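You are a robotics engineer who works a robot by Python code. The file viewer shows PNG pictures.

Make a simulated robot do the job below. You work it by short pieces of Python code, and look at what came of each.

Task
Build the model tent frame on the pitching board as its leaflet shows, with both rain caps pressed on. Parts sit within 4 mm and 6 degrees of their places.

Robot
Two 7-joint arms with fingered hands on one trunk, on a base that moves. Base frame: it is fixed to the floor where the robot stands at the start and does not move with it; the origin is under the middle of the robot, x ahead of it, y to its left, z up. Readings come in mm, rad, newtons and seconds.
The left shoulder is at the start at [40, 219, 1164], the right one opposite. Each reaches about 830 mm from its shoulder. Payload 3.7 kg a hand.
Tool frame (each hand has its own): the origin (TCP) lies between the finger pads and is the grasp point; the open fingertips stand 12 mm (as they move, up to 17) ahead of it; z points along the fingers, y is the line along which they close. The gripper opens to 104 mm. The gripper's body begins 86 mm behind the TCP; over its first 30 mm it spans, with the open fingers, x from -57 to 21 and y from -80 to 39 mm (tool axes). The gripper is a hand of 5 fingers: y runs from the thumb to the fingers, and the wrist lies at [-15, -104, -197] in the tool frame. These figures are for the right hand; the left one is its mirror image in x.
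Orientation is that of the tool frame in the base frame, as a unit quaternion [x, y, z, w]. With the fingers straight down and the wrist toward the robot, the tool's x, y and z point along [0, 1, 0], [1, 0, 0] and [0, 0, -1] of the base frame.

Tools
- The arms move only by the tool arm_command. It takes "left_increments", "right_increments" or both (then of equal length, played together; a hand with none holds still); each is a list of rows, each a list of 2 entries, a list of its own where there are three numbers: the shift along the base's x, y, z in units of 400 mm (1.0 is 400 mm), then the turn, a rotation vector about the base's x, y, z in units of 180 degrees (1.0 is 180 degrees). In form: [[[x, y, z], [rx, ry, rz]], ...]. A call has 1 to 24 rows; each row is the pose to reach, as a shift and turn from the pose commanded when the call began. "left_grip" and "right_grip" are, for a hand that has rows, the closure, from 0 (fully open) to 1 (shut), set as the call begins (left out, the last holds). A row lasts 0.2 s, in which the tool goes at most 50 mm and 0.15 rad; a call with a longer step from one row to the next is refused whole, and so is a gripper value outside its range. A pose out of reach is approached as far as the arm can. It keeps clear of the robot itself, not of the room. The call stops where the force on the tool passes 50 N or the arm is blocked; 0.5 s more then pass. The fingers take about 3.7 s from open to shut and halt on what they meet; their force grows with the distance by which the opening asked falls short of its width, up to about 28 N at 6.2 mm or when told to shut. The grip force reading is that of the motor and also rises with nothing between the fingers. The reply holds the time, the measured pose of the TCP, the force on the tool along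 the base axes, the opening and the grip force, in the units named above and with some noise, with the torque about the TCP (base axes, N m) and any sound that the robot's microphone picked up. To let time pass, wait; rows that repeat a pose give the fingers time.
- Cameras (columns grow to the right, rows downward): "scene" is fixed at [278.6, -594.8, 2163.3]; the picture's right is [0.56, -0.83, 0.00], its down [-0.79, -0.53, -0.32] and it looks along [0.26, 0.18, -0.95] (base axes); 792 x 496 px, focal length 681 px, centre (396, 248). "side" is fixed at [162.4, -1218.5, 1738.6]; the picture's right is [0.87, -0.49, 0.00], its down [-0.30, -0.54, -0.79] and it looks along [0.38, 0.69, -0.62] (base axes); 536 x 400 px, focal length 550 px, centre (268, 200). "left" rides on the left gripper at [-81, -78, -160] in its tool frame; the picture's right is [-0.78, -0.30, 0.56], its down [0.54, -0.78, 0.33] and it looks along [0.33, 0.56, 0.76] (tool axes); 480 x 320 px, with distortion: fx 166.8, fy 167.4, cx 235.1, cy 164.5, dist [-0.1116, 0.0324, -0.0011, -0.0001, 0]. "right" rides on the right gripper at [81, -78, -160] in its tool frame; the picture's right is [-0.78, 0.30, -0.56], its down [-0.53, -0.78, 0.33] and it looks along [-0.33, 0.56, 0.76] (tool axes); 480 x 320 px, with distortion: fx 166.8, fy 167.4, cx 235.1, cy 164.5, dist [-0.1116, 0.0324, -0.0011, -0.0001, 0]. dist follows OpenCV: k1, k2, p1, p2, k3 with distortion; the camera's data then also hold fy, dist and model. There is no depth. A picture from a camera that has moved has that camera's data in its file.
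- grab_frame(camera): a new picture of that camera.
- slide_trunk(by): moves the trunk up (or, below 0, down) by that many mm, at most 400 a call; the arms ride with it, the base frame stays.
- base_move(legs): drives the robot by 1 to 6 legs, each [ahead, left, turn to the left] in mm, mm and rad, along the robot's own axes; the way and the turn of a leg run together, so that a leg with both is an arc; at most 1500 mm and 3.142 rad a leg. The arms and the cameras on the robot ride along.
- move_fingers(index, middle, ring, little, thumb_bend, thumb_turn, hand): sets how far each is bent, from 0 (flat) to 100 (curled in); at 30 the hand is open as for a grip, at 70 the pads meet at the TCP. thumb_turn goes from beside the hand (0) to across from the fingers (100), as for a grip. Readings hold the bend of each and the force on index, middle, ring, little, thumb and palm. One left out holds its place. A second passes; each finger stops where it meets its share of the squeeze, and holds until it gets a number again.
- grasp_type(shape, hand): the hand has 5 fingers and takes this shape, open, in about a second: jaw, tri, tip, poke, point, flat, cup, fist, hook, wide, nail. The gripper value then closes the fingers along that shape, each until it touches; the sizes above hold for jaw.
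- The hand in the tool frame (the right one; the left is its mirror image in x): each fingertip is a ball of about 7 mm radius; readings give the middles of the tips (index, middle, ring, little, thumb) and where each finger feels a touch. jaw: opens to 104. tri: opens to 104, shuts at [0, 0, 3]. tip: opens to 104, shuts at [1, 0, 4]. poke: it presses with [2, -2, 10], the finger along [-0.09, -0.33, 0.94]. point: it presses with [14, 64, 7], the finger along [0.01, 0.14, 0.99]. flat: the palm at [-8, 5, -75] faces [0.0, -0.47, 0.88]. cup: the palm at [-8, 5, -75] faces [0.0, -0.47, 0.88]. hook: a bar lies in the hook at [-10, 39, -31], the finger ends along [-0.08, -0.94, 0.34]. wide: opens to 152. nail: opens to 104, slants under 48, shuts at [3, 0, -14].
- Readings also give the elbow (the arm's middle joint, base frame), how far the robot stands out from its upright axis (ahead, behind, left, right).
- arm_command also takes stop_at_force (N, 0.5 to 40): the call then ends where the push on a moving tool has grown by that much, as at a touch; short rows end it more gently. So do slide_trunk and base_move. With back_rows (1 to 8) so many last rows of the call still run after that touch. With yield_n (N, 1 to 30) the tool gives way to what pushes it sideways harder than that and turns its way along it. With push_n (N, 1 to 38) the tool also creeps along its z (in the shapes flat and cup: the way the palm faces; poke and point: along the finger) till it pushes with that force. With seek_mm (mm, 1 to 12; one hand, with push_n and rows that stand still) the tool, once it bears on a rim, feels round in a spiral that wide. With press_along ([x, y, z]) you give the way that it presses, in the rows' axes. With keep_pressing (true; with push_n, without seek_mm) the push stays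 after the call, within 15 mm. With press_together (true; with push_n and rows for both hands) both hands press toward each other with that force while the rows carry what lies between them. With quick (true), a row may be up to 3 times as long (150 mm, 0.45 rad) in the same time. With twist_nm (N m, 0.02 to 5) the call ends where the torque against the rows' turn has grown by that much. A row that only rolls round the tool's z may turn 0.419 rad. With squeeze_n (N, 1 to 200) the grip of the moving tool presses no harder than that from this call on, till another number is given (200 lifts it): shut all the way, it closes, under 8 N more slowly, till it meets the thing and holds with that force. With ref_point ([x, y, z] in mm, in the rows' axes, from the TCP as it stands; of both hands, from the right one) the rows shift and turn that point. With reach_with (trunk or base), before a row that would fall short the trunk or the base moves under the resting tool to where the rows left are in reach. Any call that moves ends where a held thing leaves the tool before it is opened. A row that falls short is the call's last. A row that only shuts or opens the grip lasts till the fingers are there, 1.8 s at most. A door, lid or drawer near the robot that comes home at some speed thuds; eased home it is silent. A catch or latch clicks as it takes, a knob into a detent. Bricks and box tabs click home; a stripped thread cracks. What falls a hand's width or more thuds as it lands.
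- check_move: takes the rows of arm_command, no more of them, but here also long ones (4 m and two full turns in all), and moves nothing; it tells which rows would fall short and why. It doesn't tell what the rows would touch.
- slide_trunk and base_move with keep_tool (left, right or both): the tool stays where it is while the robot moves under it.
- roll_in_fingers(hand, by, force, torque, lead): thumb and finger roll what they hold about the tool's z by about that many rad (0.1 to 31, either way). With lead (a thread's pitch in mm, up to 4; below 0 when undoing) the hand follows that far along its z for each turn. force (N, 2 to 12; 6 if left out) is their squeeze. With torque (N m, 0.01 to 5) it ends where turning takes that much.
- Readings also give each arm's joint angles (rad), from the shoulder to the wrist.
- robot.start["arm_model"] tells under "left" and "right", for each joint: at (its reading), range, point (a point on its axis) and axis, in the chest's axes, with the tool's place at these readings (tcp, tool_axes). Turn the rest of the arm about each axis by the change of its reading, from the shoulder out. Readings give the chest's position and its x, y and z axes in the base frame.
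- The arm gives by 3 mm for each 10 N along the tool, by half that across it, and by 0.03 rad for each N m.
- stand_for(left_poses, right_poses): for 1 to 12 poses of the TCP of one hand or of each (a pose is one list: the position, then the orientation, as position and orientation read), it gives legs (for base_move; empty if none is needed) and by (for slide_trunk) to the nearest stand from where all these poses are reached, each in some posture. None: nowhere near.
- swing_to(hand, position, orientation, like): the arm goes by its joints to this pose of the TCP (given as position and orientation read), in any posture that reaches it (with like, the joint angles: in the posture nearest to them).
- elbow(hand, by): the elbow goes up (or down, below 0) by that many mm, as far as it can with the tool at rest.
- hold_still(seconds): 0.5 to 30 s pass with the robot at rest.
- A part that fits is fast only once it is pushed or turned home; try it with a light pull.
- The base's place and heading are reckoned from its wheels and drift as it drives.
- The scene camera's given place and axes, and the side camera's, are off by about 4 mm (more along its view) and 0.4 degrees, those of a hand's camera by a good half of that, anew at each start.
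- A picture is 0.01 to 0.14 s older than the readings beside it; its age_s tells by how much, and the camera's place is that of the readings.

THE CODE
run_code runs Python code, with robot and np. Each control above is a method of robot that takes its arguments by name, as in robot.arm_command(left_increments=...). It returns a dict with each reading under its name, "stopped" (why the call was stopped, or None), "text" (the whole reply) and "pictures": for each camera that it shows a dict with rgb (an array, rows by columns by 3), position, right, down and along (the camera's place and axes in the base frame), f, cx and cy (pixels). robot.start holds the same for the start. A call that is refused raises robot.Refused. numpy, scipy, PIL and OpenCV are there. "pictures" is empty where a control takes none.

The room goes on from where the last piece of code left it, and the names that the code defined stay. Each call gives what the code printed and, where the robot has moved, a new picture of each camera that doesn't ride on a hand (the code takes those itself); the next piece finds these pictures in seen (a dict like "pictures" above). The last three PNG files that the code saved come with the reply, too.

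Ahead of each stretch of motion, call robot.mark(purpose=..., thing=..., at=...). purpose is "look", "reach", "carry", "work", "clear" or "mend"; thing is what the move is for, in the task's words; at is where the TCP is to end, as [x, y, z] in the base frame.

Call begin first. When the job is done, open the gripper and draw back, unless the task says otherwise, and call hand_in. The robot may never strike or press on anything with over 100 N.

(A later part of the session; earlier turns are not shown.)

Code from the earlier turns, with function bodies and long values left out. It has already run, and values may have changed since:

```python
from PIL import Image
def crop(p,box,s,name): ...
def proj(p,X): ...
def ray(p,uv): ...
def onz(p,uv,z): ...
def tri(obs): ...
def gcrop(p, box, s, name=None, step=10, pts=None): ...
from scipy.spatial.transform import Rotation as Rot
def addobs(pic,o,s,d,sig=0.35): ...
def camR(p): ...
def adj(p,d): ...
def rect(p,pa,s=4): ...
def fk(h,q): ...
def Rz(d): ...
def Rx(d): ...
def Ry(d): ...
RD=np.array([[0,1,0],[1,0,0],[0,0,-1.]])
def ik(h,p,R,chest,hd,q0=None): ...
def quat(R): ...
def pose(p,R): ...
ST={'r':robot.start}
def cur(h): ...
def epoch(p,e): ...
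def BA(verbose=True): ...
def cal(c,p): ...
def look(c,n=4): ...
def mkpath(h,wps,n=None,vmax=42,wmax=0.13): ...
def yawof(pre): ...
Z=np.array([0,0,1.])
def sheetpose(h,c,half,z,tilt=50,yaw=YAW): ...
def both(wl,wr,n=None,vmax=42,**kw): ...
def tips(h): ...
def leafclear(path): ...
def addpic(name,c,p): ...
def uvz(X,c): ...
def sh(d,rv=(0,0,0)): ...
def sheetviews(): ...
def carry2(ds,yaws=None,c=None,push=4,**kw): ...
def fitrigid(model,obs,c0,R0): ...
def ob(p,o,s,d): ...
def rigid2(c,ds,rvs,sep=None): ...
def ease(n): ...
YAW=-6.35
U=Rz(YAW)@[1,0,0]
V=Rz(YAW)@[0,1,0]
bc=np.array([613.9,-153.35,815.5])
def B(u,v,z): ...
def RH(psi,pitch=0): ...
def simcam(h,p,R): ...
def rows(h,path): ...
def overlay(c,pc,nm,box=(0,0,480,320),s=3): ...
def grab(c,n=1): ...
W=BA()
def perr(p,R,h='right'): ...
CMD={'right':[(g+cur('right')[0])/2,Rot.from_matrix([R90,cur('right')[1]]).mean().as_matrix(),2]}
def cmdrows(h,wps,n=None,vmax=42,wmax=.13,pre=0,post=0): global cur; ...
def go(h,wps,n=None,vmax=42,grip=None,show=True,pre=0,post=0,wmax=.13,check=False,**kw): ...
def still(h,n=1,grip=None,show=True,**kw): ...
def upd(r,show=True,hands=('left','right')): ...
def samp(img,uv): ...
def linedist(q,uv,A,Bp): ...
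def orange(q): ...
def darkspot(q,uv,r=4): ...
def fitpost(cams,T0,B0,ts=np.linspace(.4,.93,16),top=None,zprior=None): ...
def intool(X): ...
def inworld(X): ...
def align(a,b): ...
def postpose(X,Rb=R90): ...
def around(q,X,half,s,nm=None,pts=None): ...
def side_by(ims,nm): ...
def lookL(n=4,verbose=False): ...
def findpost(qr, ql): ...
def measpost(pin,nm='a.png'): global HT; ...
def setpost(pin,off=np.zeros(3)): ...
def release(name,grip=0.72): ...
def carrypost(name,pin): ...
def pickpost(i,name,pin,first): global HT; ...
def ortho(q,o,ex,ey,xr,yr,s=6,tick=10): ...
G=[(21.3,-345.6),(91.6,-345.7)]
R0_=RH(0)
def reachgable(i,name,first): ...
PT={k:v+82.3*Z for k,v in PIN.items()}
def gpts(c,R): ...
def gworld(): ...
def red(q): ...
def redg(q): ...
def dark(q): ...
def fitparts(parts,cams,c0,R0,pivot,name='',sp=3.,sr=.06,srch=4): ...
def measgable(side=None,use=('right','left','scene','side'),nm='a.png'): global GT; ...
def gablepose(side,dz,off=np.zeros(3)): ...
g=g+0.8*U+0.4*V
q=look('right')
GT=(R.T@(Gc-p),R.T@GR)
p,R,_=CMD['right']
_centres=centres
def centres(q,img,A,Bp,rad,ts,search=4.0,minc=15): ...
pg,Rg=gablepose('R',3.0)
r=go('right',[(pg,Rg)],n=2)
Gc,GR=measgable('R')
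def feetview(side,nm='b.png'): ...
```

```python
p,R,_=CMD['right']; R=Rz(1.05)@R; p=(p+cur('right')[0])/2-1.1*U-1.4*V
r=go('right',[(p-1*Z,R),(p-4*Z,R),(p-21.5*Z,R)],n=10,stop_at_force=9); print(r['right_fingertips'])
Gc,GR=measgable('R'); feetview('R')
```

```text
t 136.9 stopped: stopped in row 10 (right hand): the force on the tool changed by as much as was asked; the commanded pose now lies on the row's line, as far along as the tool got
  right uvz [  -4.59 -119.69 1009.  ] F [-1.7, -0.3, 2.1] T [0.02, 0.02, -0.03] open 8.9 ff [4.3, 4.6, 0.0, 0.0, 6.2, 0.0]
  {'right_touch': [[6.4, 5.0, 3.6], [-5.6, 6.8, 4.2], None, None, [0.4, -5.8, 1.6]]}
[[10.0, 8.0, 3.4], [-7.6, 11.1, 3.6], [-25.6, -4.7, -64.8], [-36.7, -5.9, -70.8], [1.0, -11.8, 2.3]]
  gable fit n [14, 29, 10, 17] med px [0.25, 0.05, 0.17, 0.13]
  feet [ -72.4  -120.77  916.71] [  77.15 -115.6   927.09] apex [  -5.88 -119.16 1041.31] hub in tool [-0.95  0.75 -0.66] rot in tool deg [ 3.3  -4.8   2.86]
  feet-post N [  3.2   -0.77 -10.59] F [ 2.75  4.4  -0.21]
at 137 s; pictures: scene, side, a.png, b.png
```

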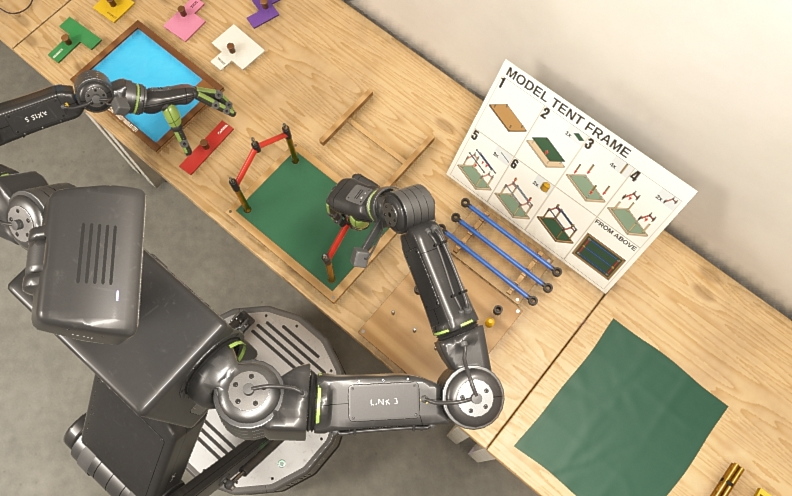

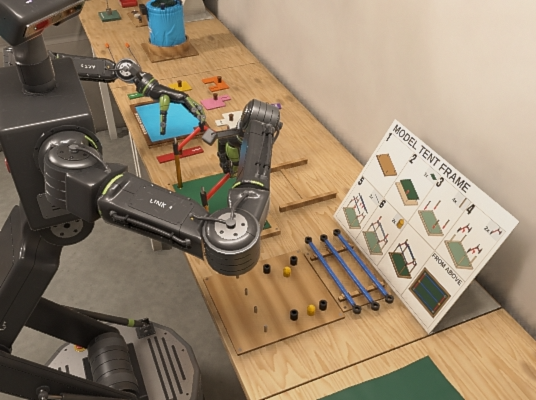

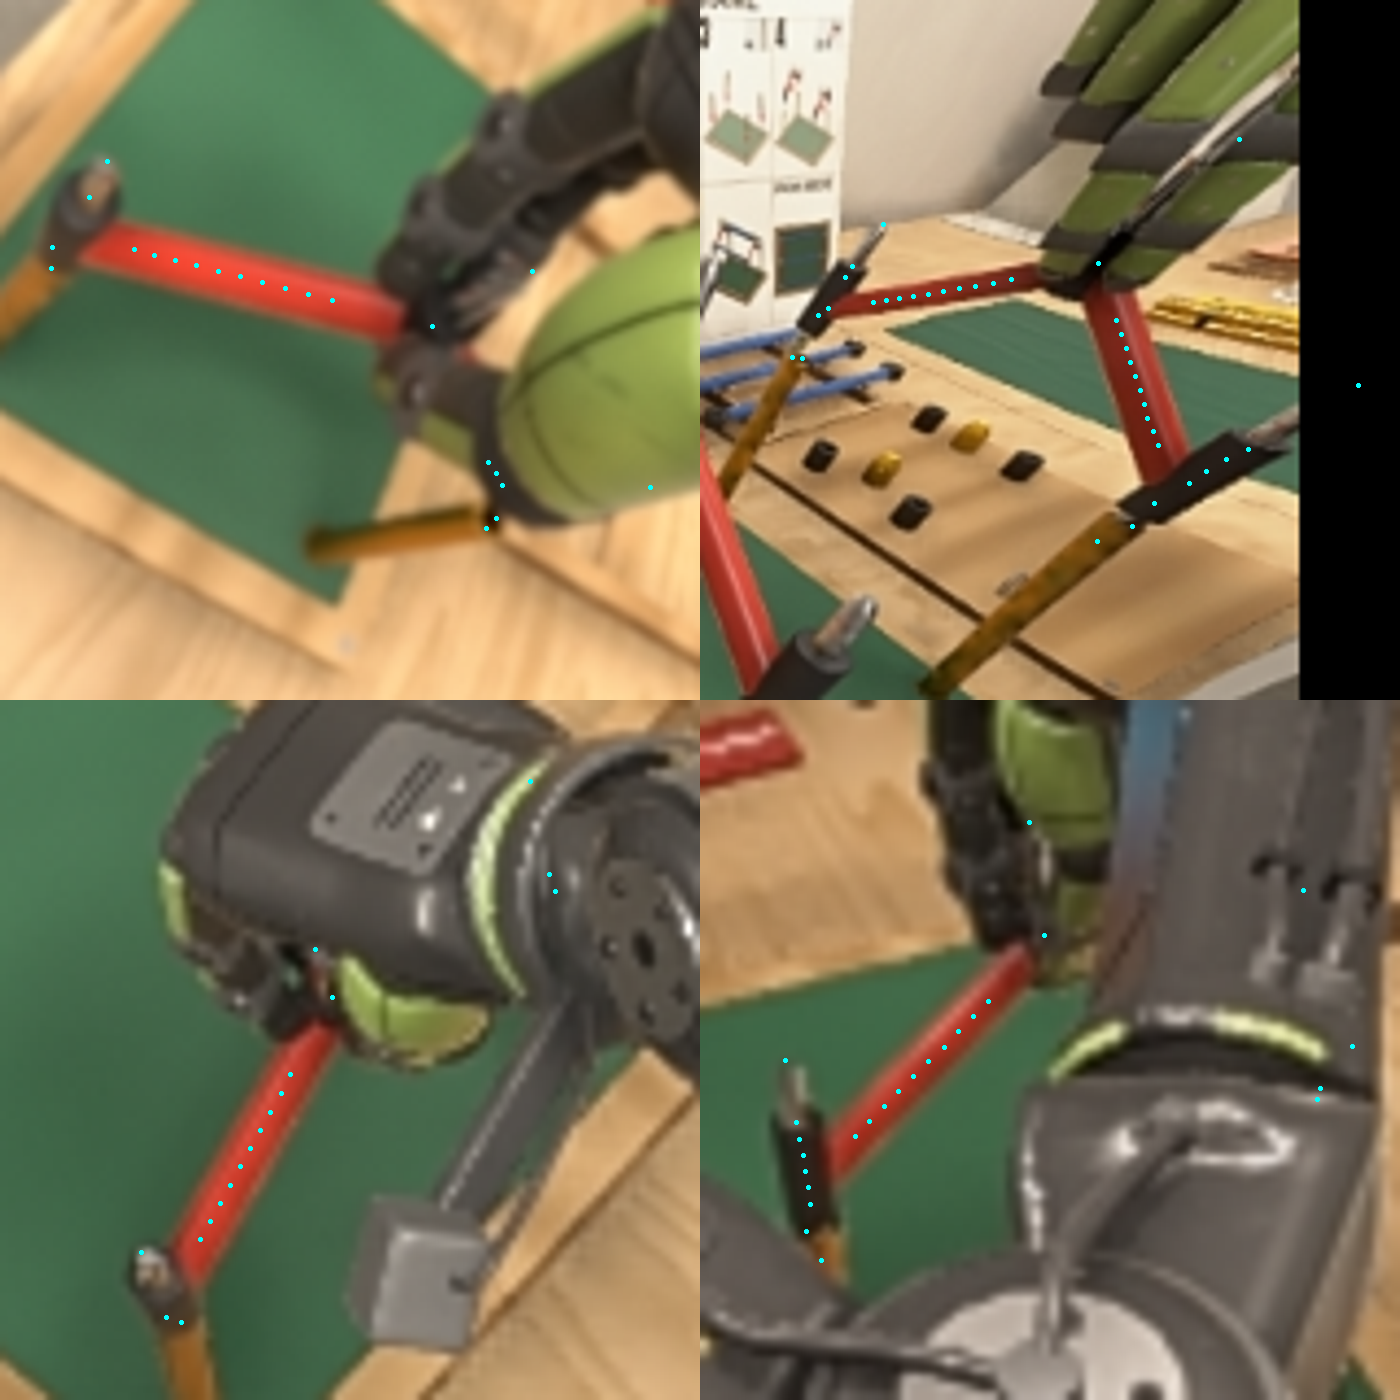

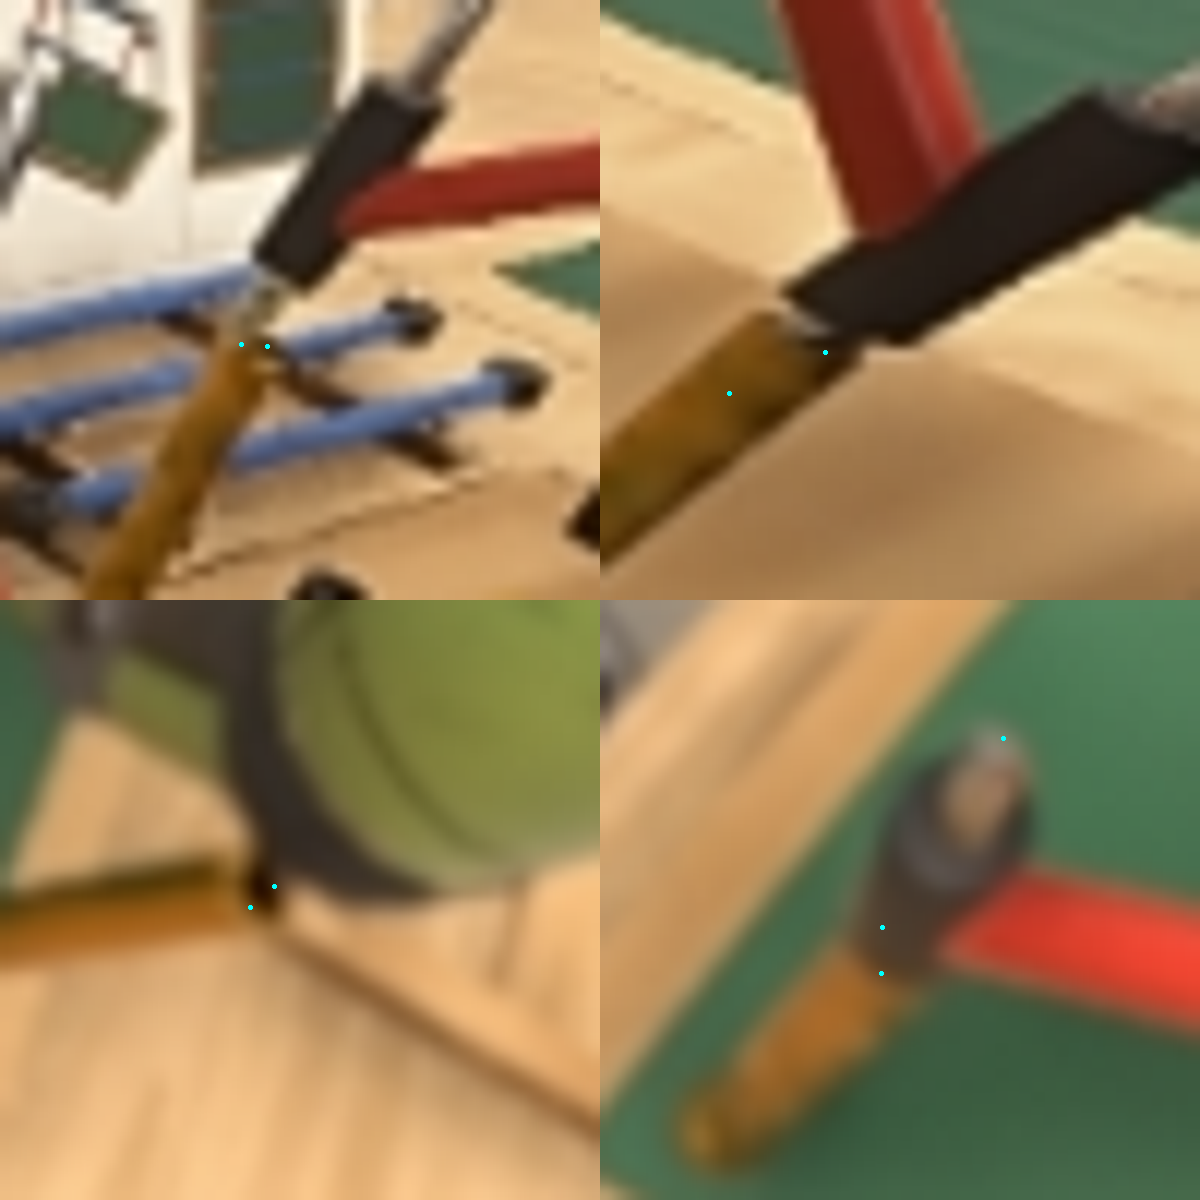

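```python
def gablepose2(side,dN,dF):
    a=PT['N'+side]+Rz(YAW)@dN; b=PT['F'+side]+Rz(YAW)@dF; y=(a-b)/np.linalg.norm(a-b); x=np.cross(y,Z); x/=np.linalg.norm(x); Rg=np.c_[x,y,np.cross(x,y)]
    R=Rg@GT[1].T; return (a+b)/2-R@GT[0],R
pg,Rg=gablepose2('R',[0,0,-4.5],[0,-0.3,2])
robot.mark(purpose='mend',thing='second gable of the tent frame',at=(pg-15*Z).tolist())
r=go('right',[(pg,Rg)],n=3); print(r['right_fingertips'])
Gc,GR=measgable('R'); feetview('R')
```

```text
t 138.5 stopped: None
  right uvz [  -4.06 -122.65 1013.2 ] F [0.5, -0.1, -1.6] T [-0.03, -0.01, -0.02] open 8.0 ff [3.1, 3.1, 0.0, 0.0, 3.6, 0.0]
  {'right_touch': [[3.5, 5.0, 3.9], [-6.9, 6.2, 4.2], None, None, [-1.3, -7.1, 2.6]]}
  err uvz [ 1.29 -1.75 -0.11] rot mrad [ 1.86 -5.21  5.53]
[[9.6, 6.3, 4.4], [-9.3, 10.9, 4.1], [-25.2, -5.2, -63.9], [-36.8, -6.5, -68.6], [0.4, -14.0, 1.7]]
  gable fit n [13, 27, 11, 17] med px [0.37, 0.09, 0.12, 0.3]
  feet [ -73.56 -123.89  922.41] [  76.31 -121.05  927.89] apex [  -3.   -122.36 1044.77] hub in tool [-2.23  0.14  0.04] rot in tool deg [ 3.48 -4.08  2.  ]
  feet-post N [ 2.04 -3.89 -4.89] F [ 1.91 -1.05  0.59]
at 139 s; pictures: scene, side, a.png, b.png
```

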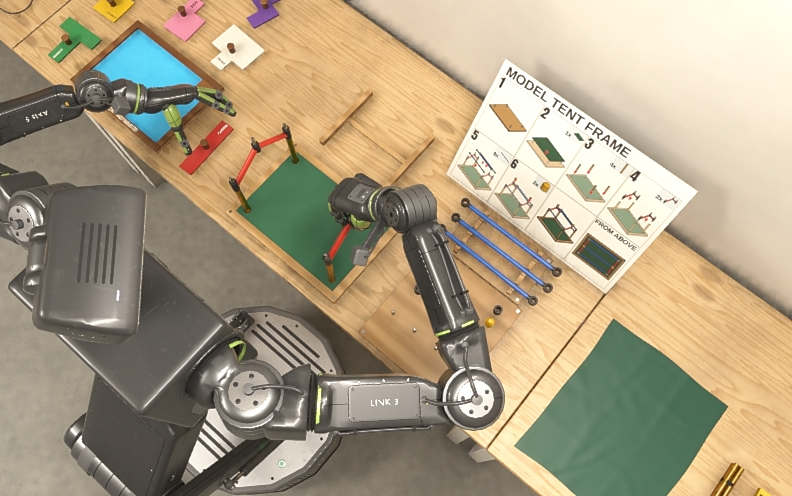

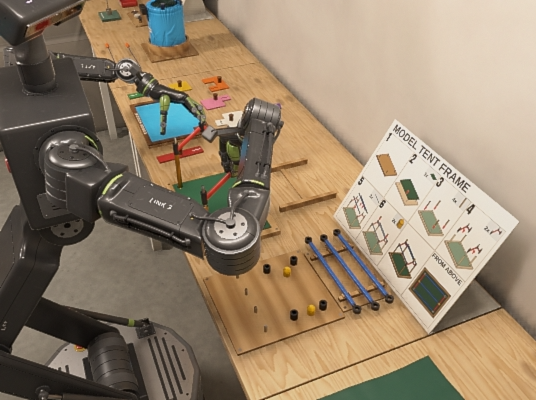

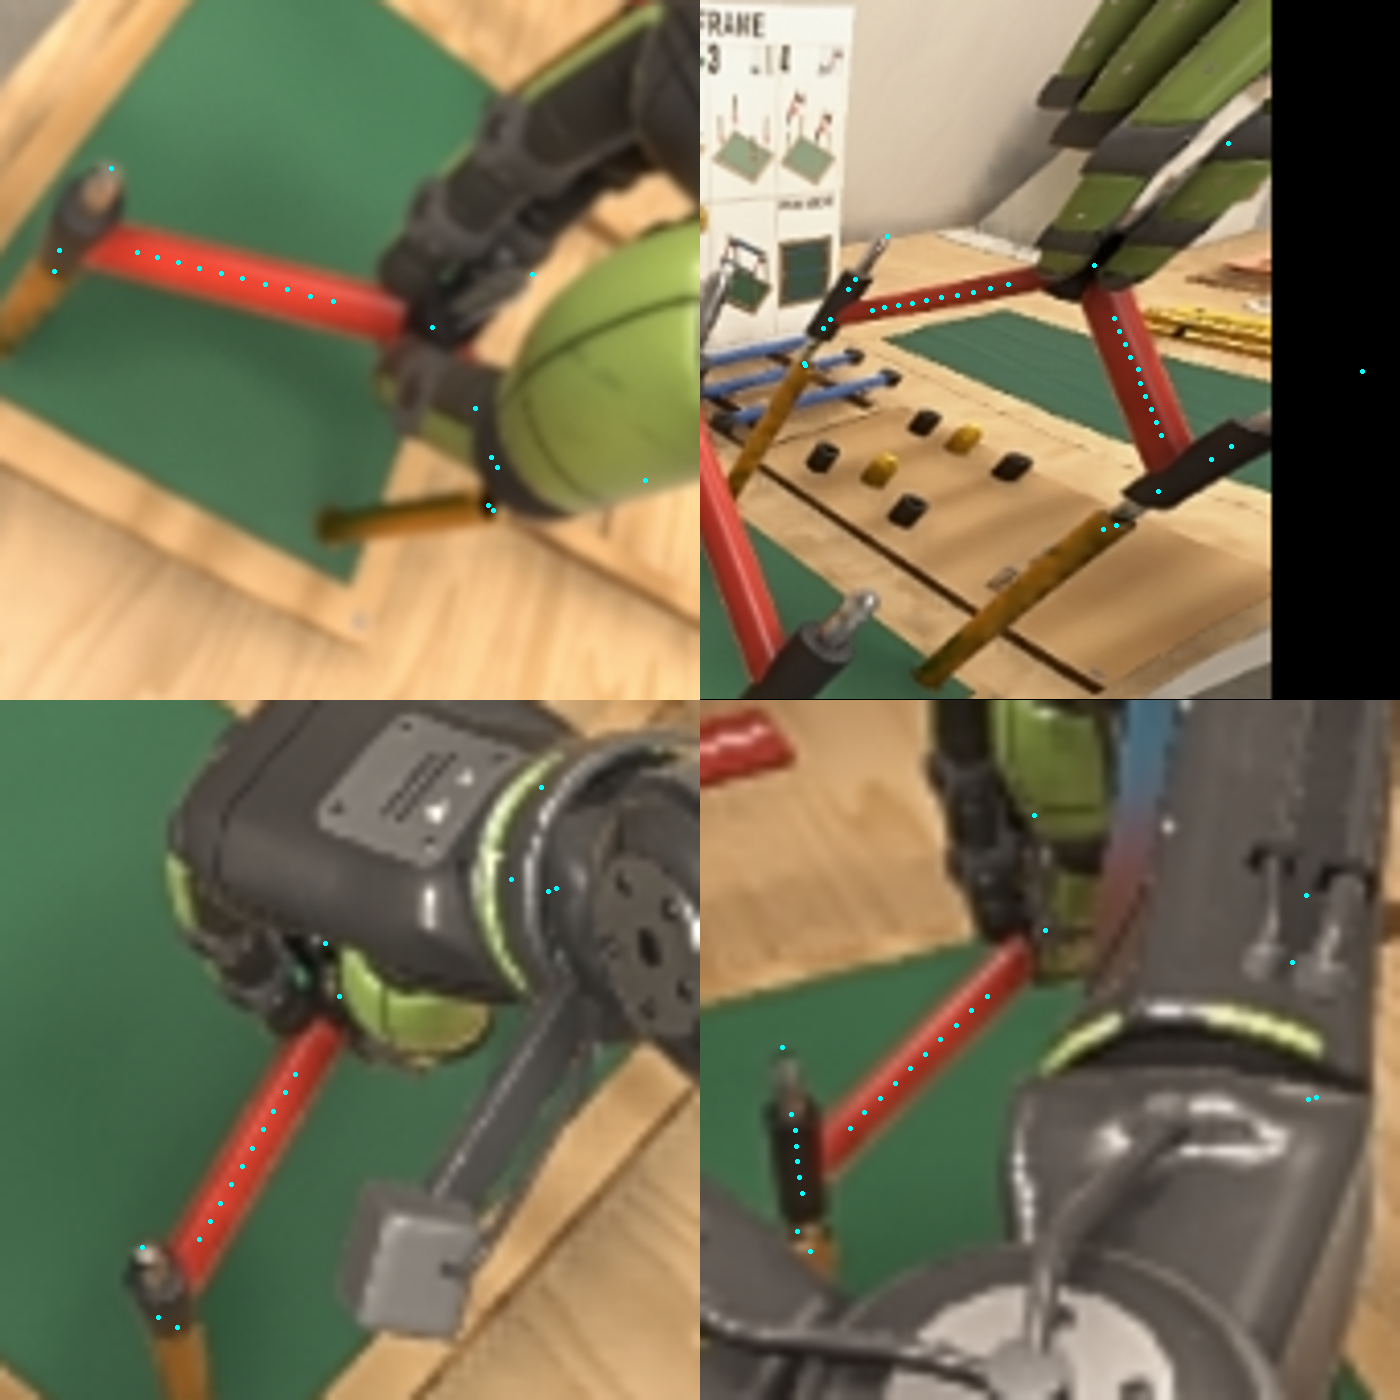

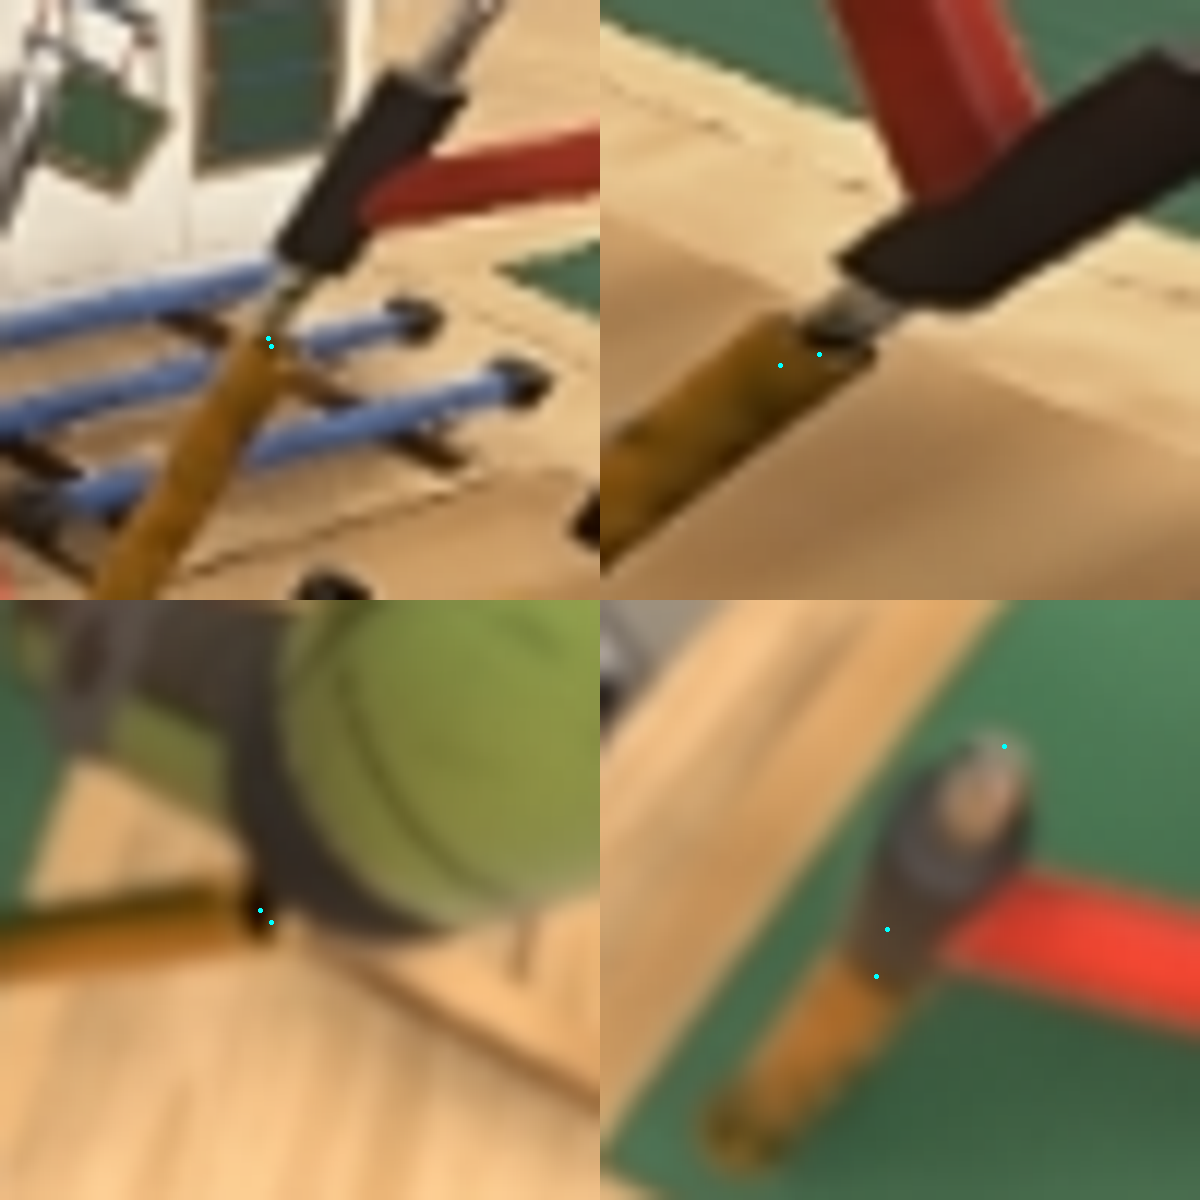

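```python
CMD['right']=[*cur('right'),1]
w=[gablepose2('R',[0.6,-3,-5],[0.6,-1,-1]),gablepose2('R',[0.3,-2,-7],[0.3,-1,-6.5]),gablepose2('R',[0,-0.5,-18.5],[0,-0.5,-18.5])]
r=go('right',w,n=9,stop_at_force=7); print(r['right_fingertips'])
Gc,GR=measgable('R'); feetview('R')
```

```text
t 141.3 stopped: stopped in row 9 (right hand): the force on the tool changed by as much as was asked; the commanded pose now lies on the row's line, as far along as the tool got
  right uvz [  -2.09 -120.42  999.7 ] F [-0.3, 0.4, 2.1] T [-0.01, 0.02, -0.03] open 6.1 ff [4.4, 4.6, 0.1, 0.0, 5.8, 0.1]
  {'right_touch': [[5.0, 3.6, 4.9], [-7.0, 5.4, 4.5], None, None, [-1.0, -7.3, 2.7]]}
[[8.1, 6.8, 4.1], [-8.9, 10.0, 3.5], [-24.6, -3.9, -65.7], [-37.1, -5.6, -69.5], [0.3, -13.1, 2.6]]
  gable fit n [15, 28, 12, 16] med px [0.21, 0.07, 0.22, 0.1]
  feet [ -75.86 -120.81  911.92] [  74.13 -122.86  911.33] apex [  -0.36 -119.26 1031.3 ] hub in tool [-1.62  0.43 -0.  ] rot in tool deg [ 4.41 -4.08  2.59]
  feet-post N [ -0.26  -0.81 -15.38] F [ -0.27  -2.86 -15.97]
at 141 s; pictures: scene, side, a.png, b.png
```

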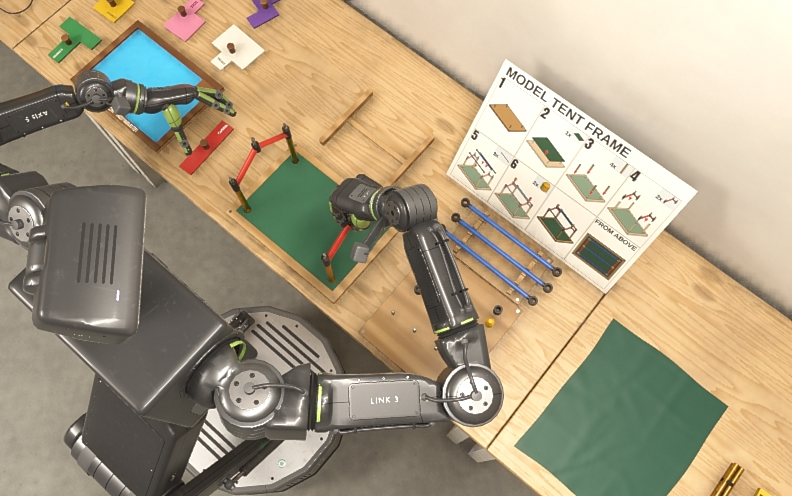

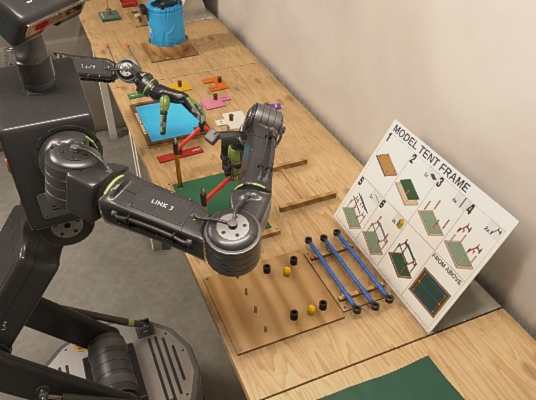

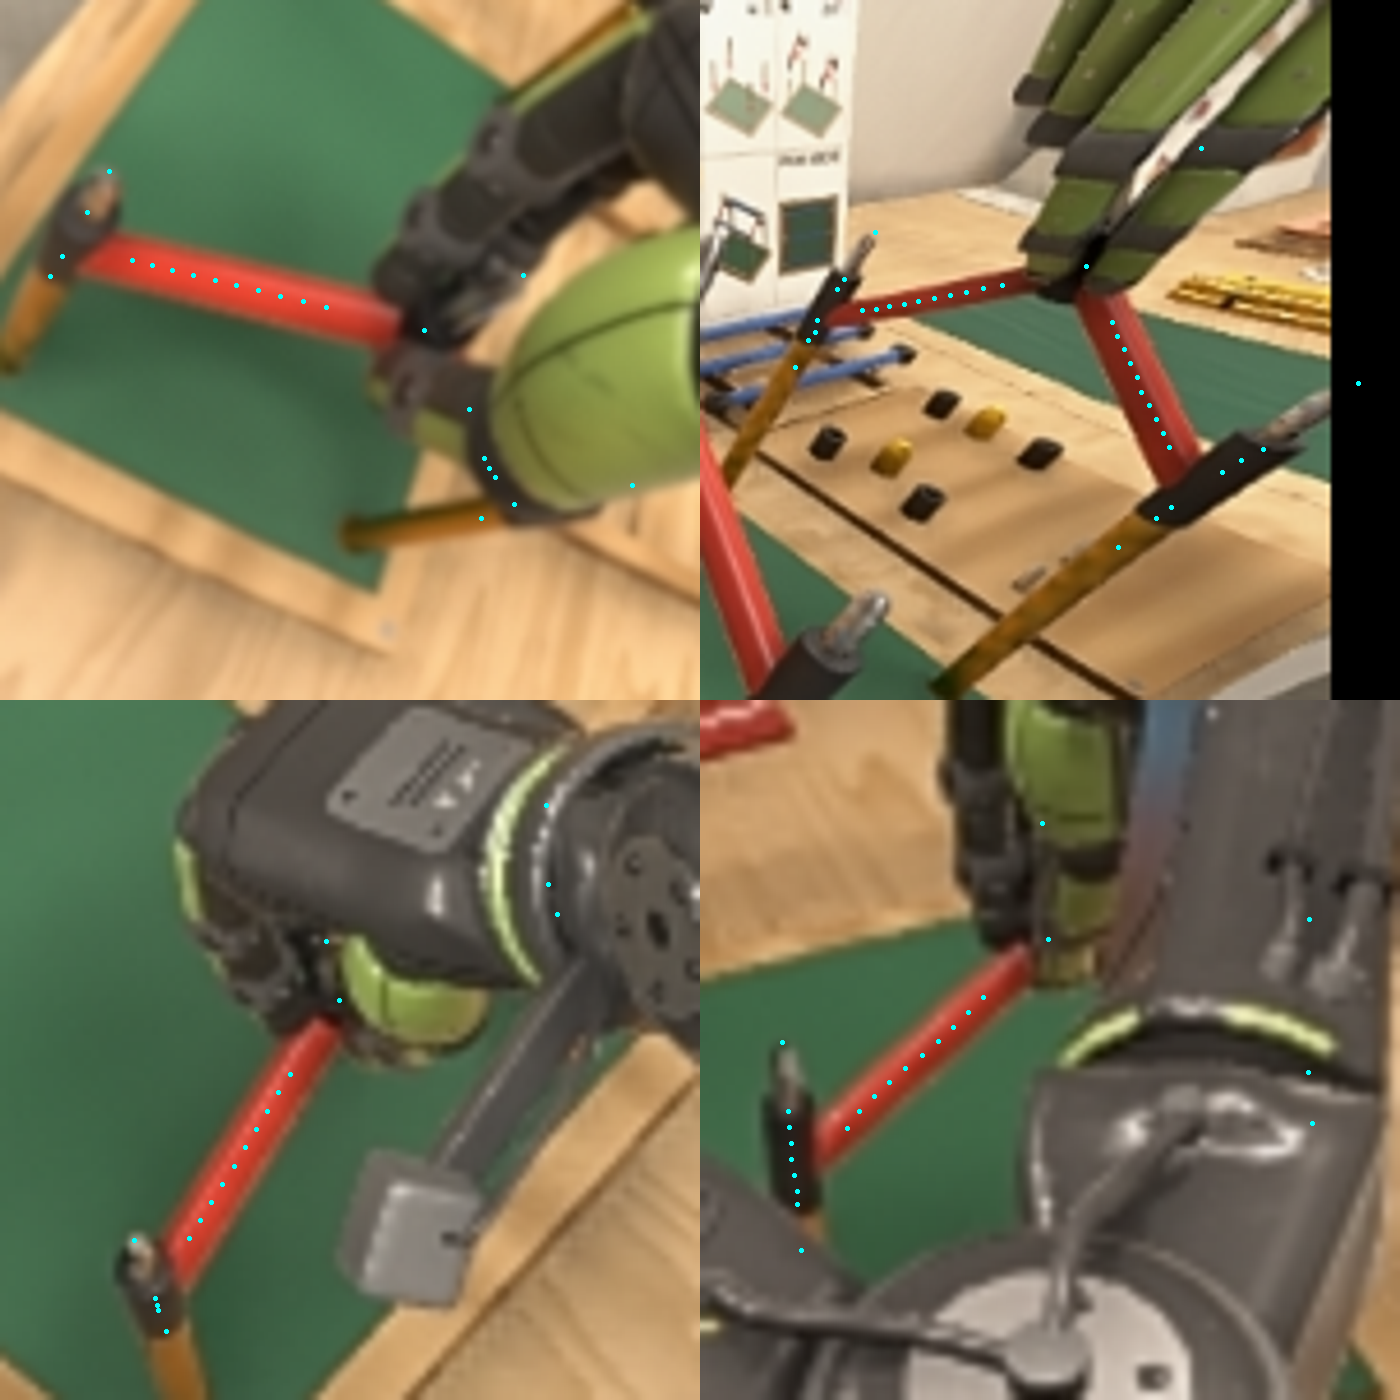

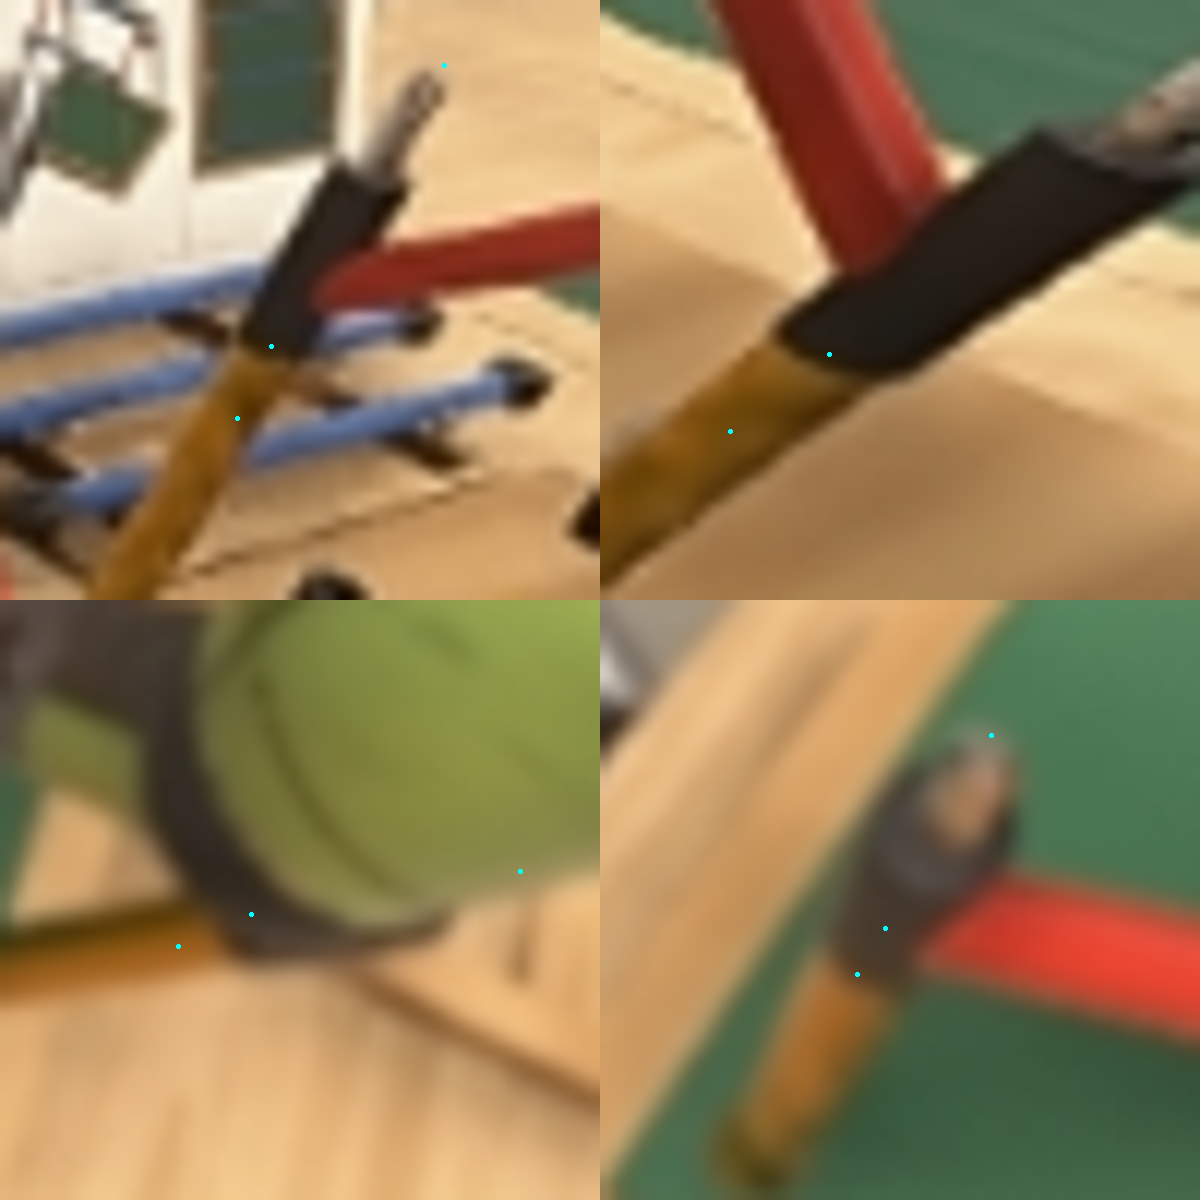

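```python
release('second gable of the tent frame',0.74)
p,R,_=CMD['right']
PC=[(W[f'e{i}L']+W[f'e{i}R'])/2*[1,1,0]+820.5*Z for i in (1,2,3)]
PY=[np.degrees(np.arctan2(*((W[f'e{i}L']-W[f'e{i}R'])[:2]*[-1,1]))) for i in (1,2,3)]; print(PY)
robot.mark(purpose='reach',thing='first long pole of the tent frame',at=(PC[0]+3*Z).tolist())
Rp=Rz(PY[0])@RD
r=go('right',[(p+25*Z,R),(p+58*Z,R),(B(35,-185,1065),RH(75)),(PC[0]+75*Z+15*V,Rp),(PC[0]+36*Z,Rp)],check=True)
def blue(q): f=q['f32']; return f[...,2]-f[...,0]
PP=[(np.array([0,104,0.]),np.array([0,-104,0.]),5.7,blue,np.linspace(.02,.98,36))]
cams=[look('right'),lookL(),look('scene'),look('side')]
for i in range(3):
    c,R,cs=fitparts(PP,cams[:1]+[ST['pp'][k] for k in ['scene0','side0','right2','left1']],PC[i],Rz(PY[i]),np.zeros(3),'pole',srch=2); print(uvz(c,bc),uvz(c+R@[0,120,0],bc),uvz(c-R@[0,120,0],bc))
def ring(c,R,s,rad=10,z=4.5,n=12):
    a=np.linspace(0,2*np.pi,n,endpoint=False); return c+np.c_[rad*np.cos(a),s*120+rad*np.sin(a),z+0*a]@R.T
q=cams[0]
gcrop(q,(60,60,300,260),5,'a.png',step=0,pts=proj(q,np.vstack([ring(PC[i],Rz(PY[i]),1) for i in range(3)])))
TP={s+k:B(u-0.6,v,z) for s,u,z in [('N',-75,980.5),('M',0,1030.5),('F',75,980.5)] for k,v in [('L',120),('R',-120)]}
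ims=[around(q,[TP[k]-10*Z],12,9,pts=proj(q,[TP[k],TP[k]-(24.2 if k[0]=='M' else 18.2)*Z])) for q in cams[1:] for k in TP]
o=Image.new('RGB',(216*6,216*3))
for i,im in enumerate(ims): o.paste(im,(i%6*216,i//6*216))
o.save('b.png')
```

```text
t 142.8 stopped: None
  right uvz [  -2.54 -120.97  998.7 ] F [0.1, -0.7, 0.5] T [-0.02, 0.0, 0.01] open 26.9 ff [0.1, 0.0, 0.0, 0.0, 0.1, 0.0]
  {'left_mean force': [0.03, 0.05, 0.06], 'right_mean force': [-0.17, 0.07, 0.49]}
[np.float64(-6.9676531200915415), np.float64(-6.45404669794245), np.float64(-6.40176582880676)]
t 147.3 stopped: None
  right uvz [ 150.94 -346.38  856.9 ] F [0.3, -0.5, 0.0] T [-0.03, 0.02, -0.01] open 26.9 ff [0.0, 0.1, 0.1, 0.0, 0.0, 0.0]
  err uvz [-1.42 -3.24  0.4 ] rot mrad [-2.82 -0.14 -0.05]
  pole fit n [20, 36, 36, 36, 31] med px [0.54, 0.14, 0.06, 0.03, 0.03]
[ 152.26 -343.14  821.95] [ 153.21 -223.14  821.77] [ 151.3  -463.13  822.14]
  pole fit n [22, 36, 36, 31, 35] med px [0.45, 0.16, 0.05, 0.04, 0.02]
[ 192.4  -350.6   821.89] [ 192.21 -230.6   821.44] [ 192.6  -470.59  822.35]
  pole fit n [25, 36, 36, 28, 36] med px [0.36, 0.21, 0.06, 0.1, 0.04]
[ 232.28 -345.08  821.56] [ 232.12 -225.08  821.38] [ 232.44 -465.08  821.74]
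at 147 s; pictures: scene, side, a.png, b.png
```

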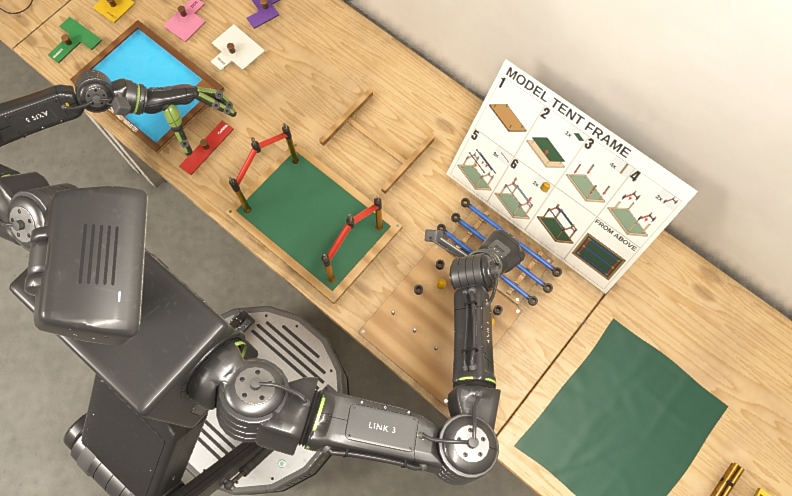

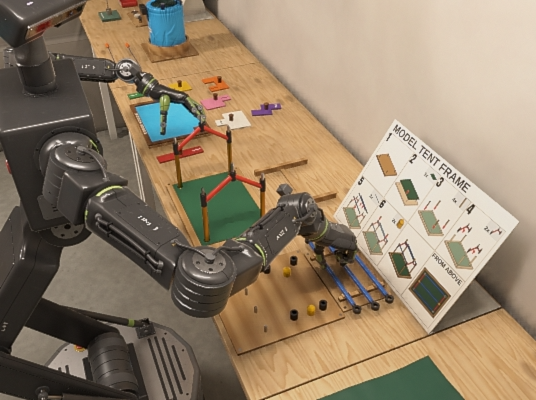

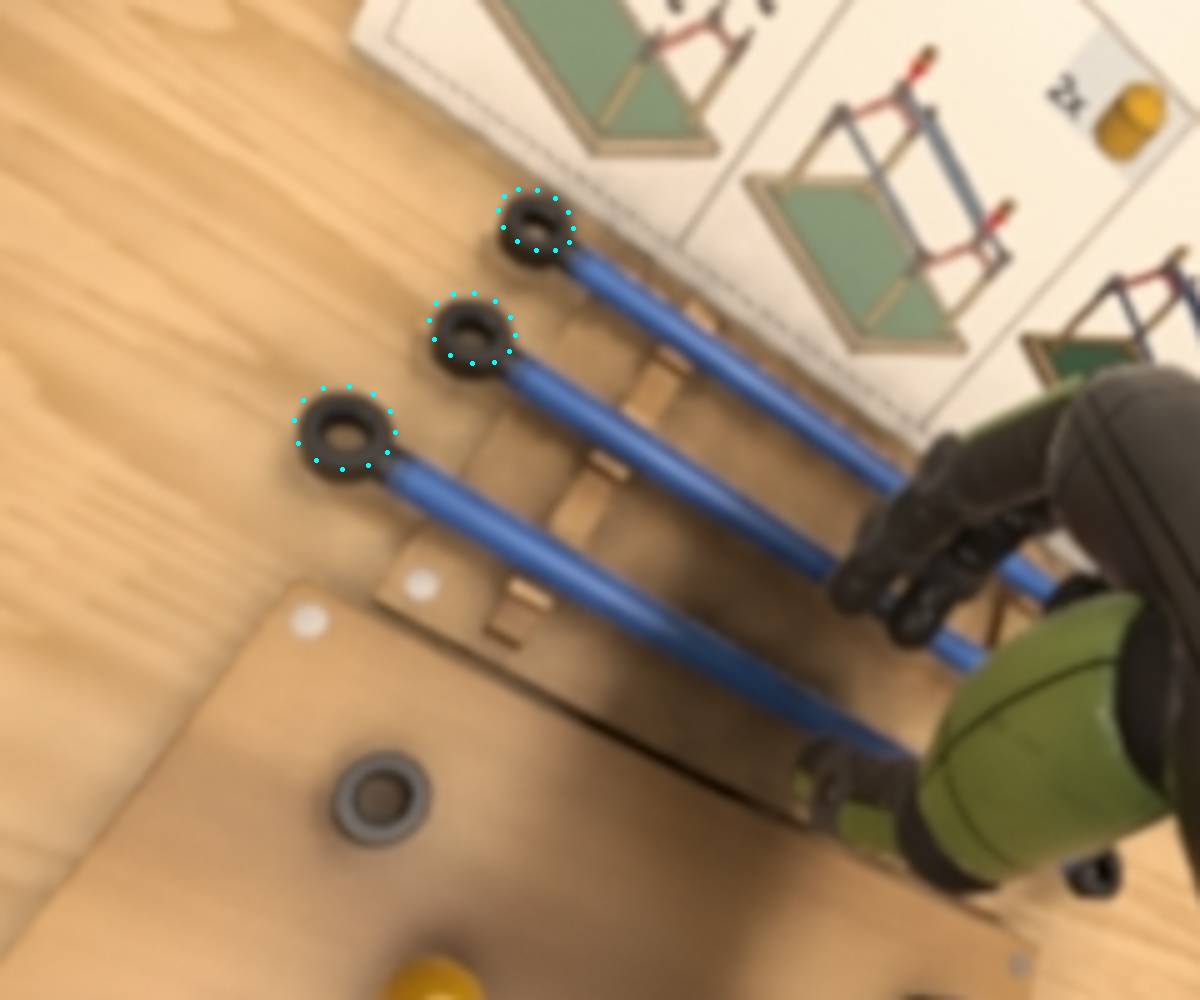

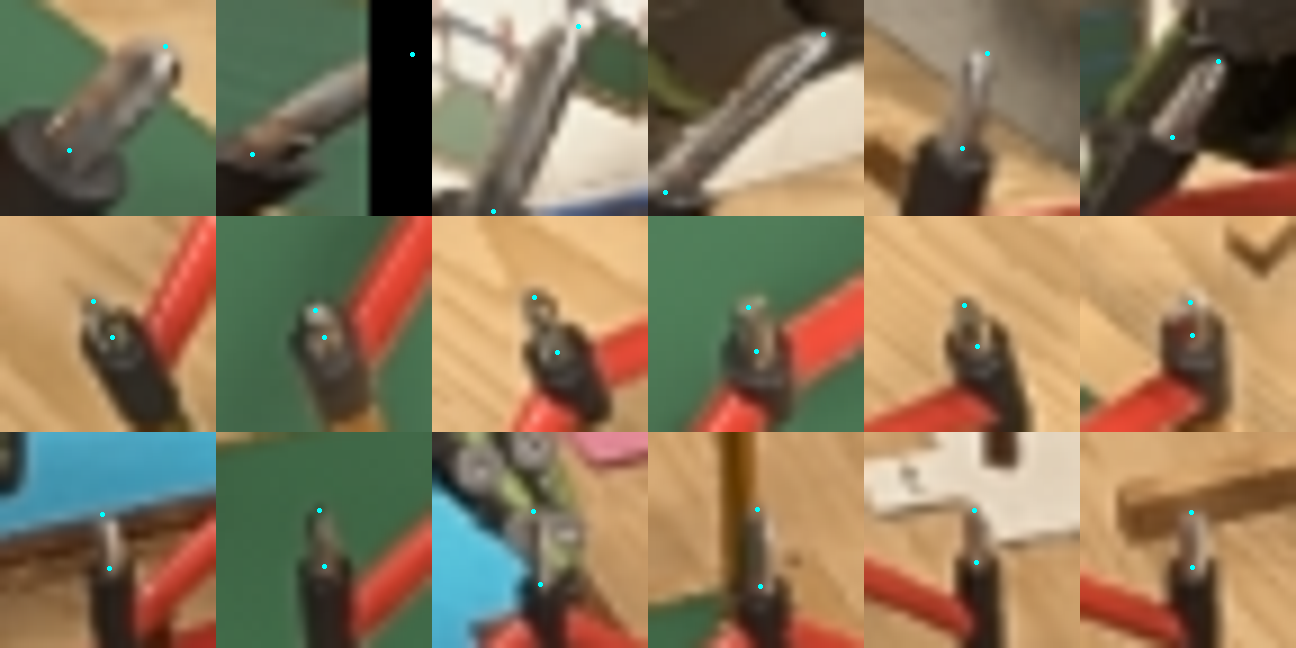

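```python
PC=[c*[1,1,0]+821.7*Z for c in PC]; PY[0]=-6.85
def pworld(): p,R=cur('right'); return p+R@PTl[0],R@PTl[1]
def pickpole(i):
    global PTl
    Rp=Rz(PY[i])@RD; g=PC[i]+2.3*Z
    r=go('right',[(g,Rp)],n=4)
    if np.linalg.norm(cur('right')[0]-g)>2.5: return False
    r=still('right',1,grip=0.97,squeeze_n=7); print(r['right_fingertips'],r['right_finger_force'])
    p,R=cur('right'); PTl=(R.T@(PC[i]-p),R.T@Rz(PY[i])); return r['right_finger forces'][4]>2
def measpole(s=None,use=('right','left','scene','side'),nm='a.png',srch=5):
    global PTl
    cams=[lookL() if c=='left' else look(c) for c in use]
    c,R,cs=fitparts(PP,cams,*pworld(),np.zeros(3),'pole',sp=2,srch=srch)
    p,Rh=cur('right'); PTl=(Rh.T@(c-p),Rh.T@R)
    E=[c+R@[0,120,0],c-R@[0,120,0]]
    print('  eyes',uvz(E[0],bc),uvz(E[1],bc),'mid in tool',PTl[0],'rot in tool deg',np.degrees(Rot.from_matrix(PTl[1]@RD).as_rotvec()))
    if s: print('  eye-pin L',(E[0]-TP[s+'L'])@Rz(YAW),'R',(E[1]-TP[s+'R'])@Rz(YAW))
    o=Image.new('RGB',(350*len(cams),700))
    for i,q in enumerate(cams):
        for j,sg in enumerate((1,-1)):
            rg=np.vstack([ring(c,R,sg,9.7,3.5),E[j]+R@[0,0,3.5]]+([TP[s+'LR'[j]]] if s else [])); uv=proj(q,rg); half=int(min(60,np.abs(uv-uv.mean(0)).max()*2+4))
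            if np.abs(uv).max()<2000: o.paste(around(q,rg,half,175/half,None,uv),(i*350,j*350))
    o.save(nm); ST['cams']=cams; return c,R
if pickpole(0):
    robot.mark(purpose='carry',thing='first long pole of the tent frame',at=B(74.4,0,968).tolist())
    p,R,_=CMD['right']; r=go('right',[(p+30*Z,R)],n=4); print(r['right_fingertips'])
    c,R=measpole(use=('right','scene','side'))
```

```text
t 148.6 stopped: None
  right uvz [ 152.12 -342.53  826.4 ] F [-0.5, 0.2, 1.7] T [0.0, -0.08, -0.05] open 26.6 ff [0.0, 1.8, 0.0, 0.1, 0.0, 0.1]
  {'right_touch': [None, [-8.7, 37.6, 1.4], None, None, None]}
  err uvz [-0.24  0.61  2.4 ] rot mrad [-4.17 -1.63 -0.78]
t 150.1 stopped: None
  right uvz [ 152.69 -342.26  824.9 ] F [0.1, -0.1, 0.7] T [0.02, 0.0, 0.01] open 4.8 ff [4.1, 2.4, 0.0, 0.0, 6.3, 0.1]
  {'left_mean force': [-0.03, -0.02, 0.28], 'right_mean force': [0.09, 0.05, 0.43], 'right_touch': [[9.2, 3.7, 4.2], [-8.7, 3.1, 4.3], None, None, [0.0, -6.6, 4.6]]}
[[8.8, 7.9, 5.5], [-8.4, 8.1, 3.3], [-25.1, -7.3, -59.6], [-35.8, -7.6, -67.0], [-0.3, -12.2, 2.6]] 6.7
t 151.4 stopped: None
  right uvz [ 151.   -341.54  853.9 ] F [0.4, -0.5, -0.2] T [0.01, 0.0, -0.02] open 4.9 ff [3.8, 2.3, 0.1, 0.1, 6.0, 0.0]
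  {'right_touch': [[9.1, 1.9, 3.6], [-9.1, 4.6, 4.2], None, None, [0.6, -6.9, 3.8]]}
  err uvz [-1.27  1.39 -0.9 ] rot mrad [-1.43  0.4  -1.85]
[[8.9, 6.8, 5.1], [-8.4, 8.1, 3.3], [-24.9, -4.4, -64.8], [-37.0, -6.4, -70.8], [0.3, -13.4, 2.8]]
  pole fit n [17, 23, 19] med px [0.12, 0.09, 0.16]
  eyes [ 145.6  -222.66  842.48] [ 155.48 -462.26  852.12] mid in tool [-0.9  -0.45  6.6 ] rot in tool deg [-0.09 -2.14 -2.98]
at 151 s; pictures: scene, side, a.png
```

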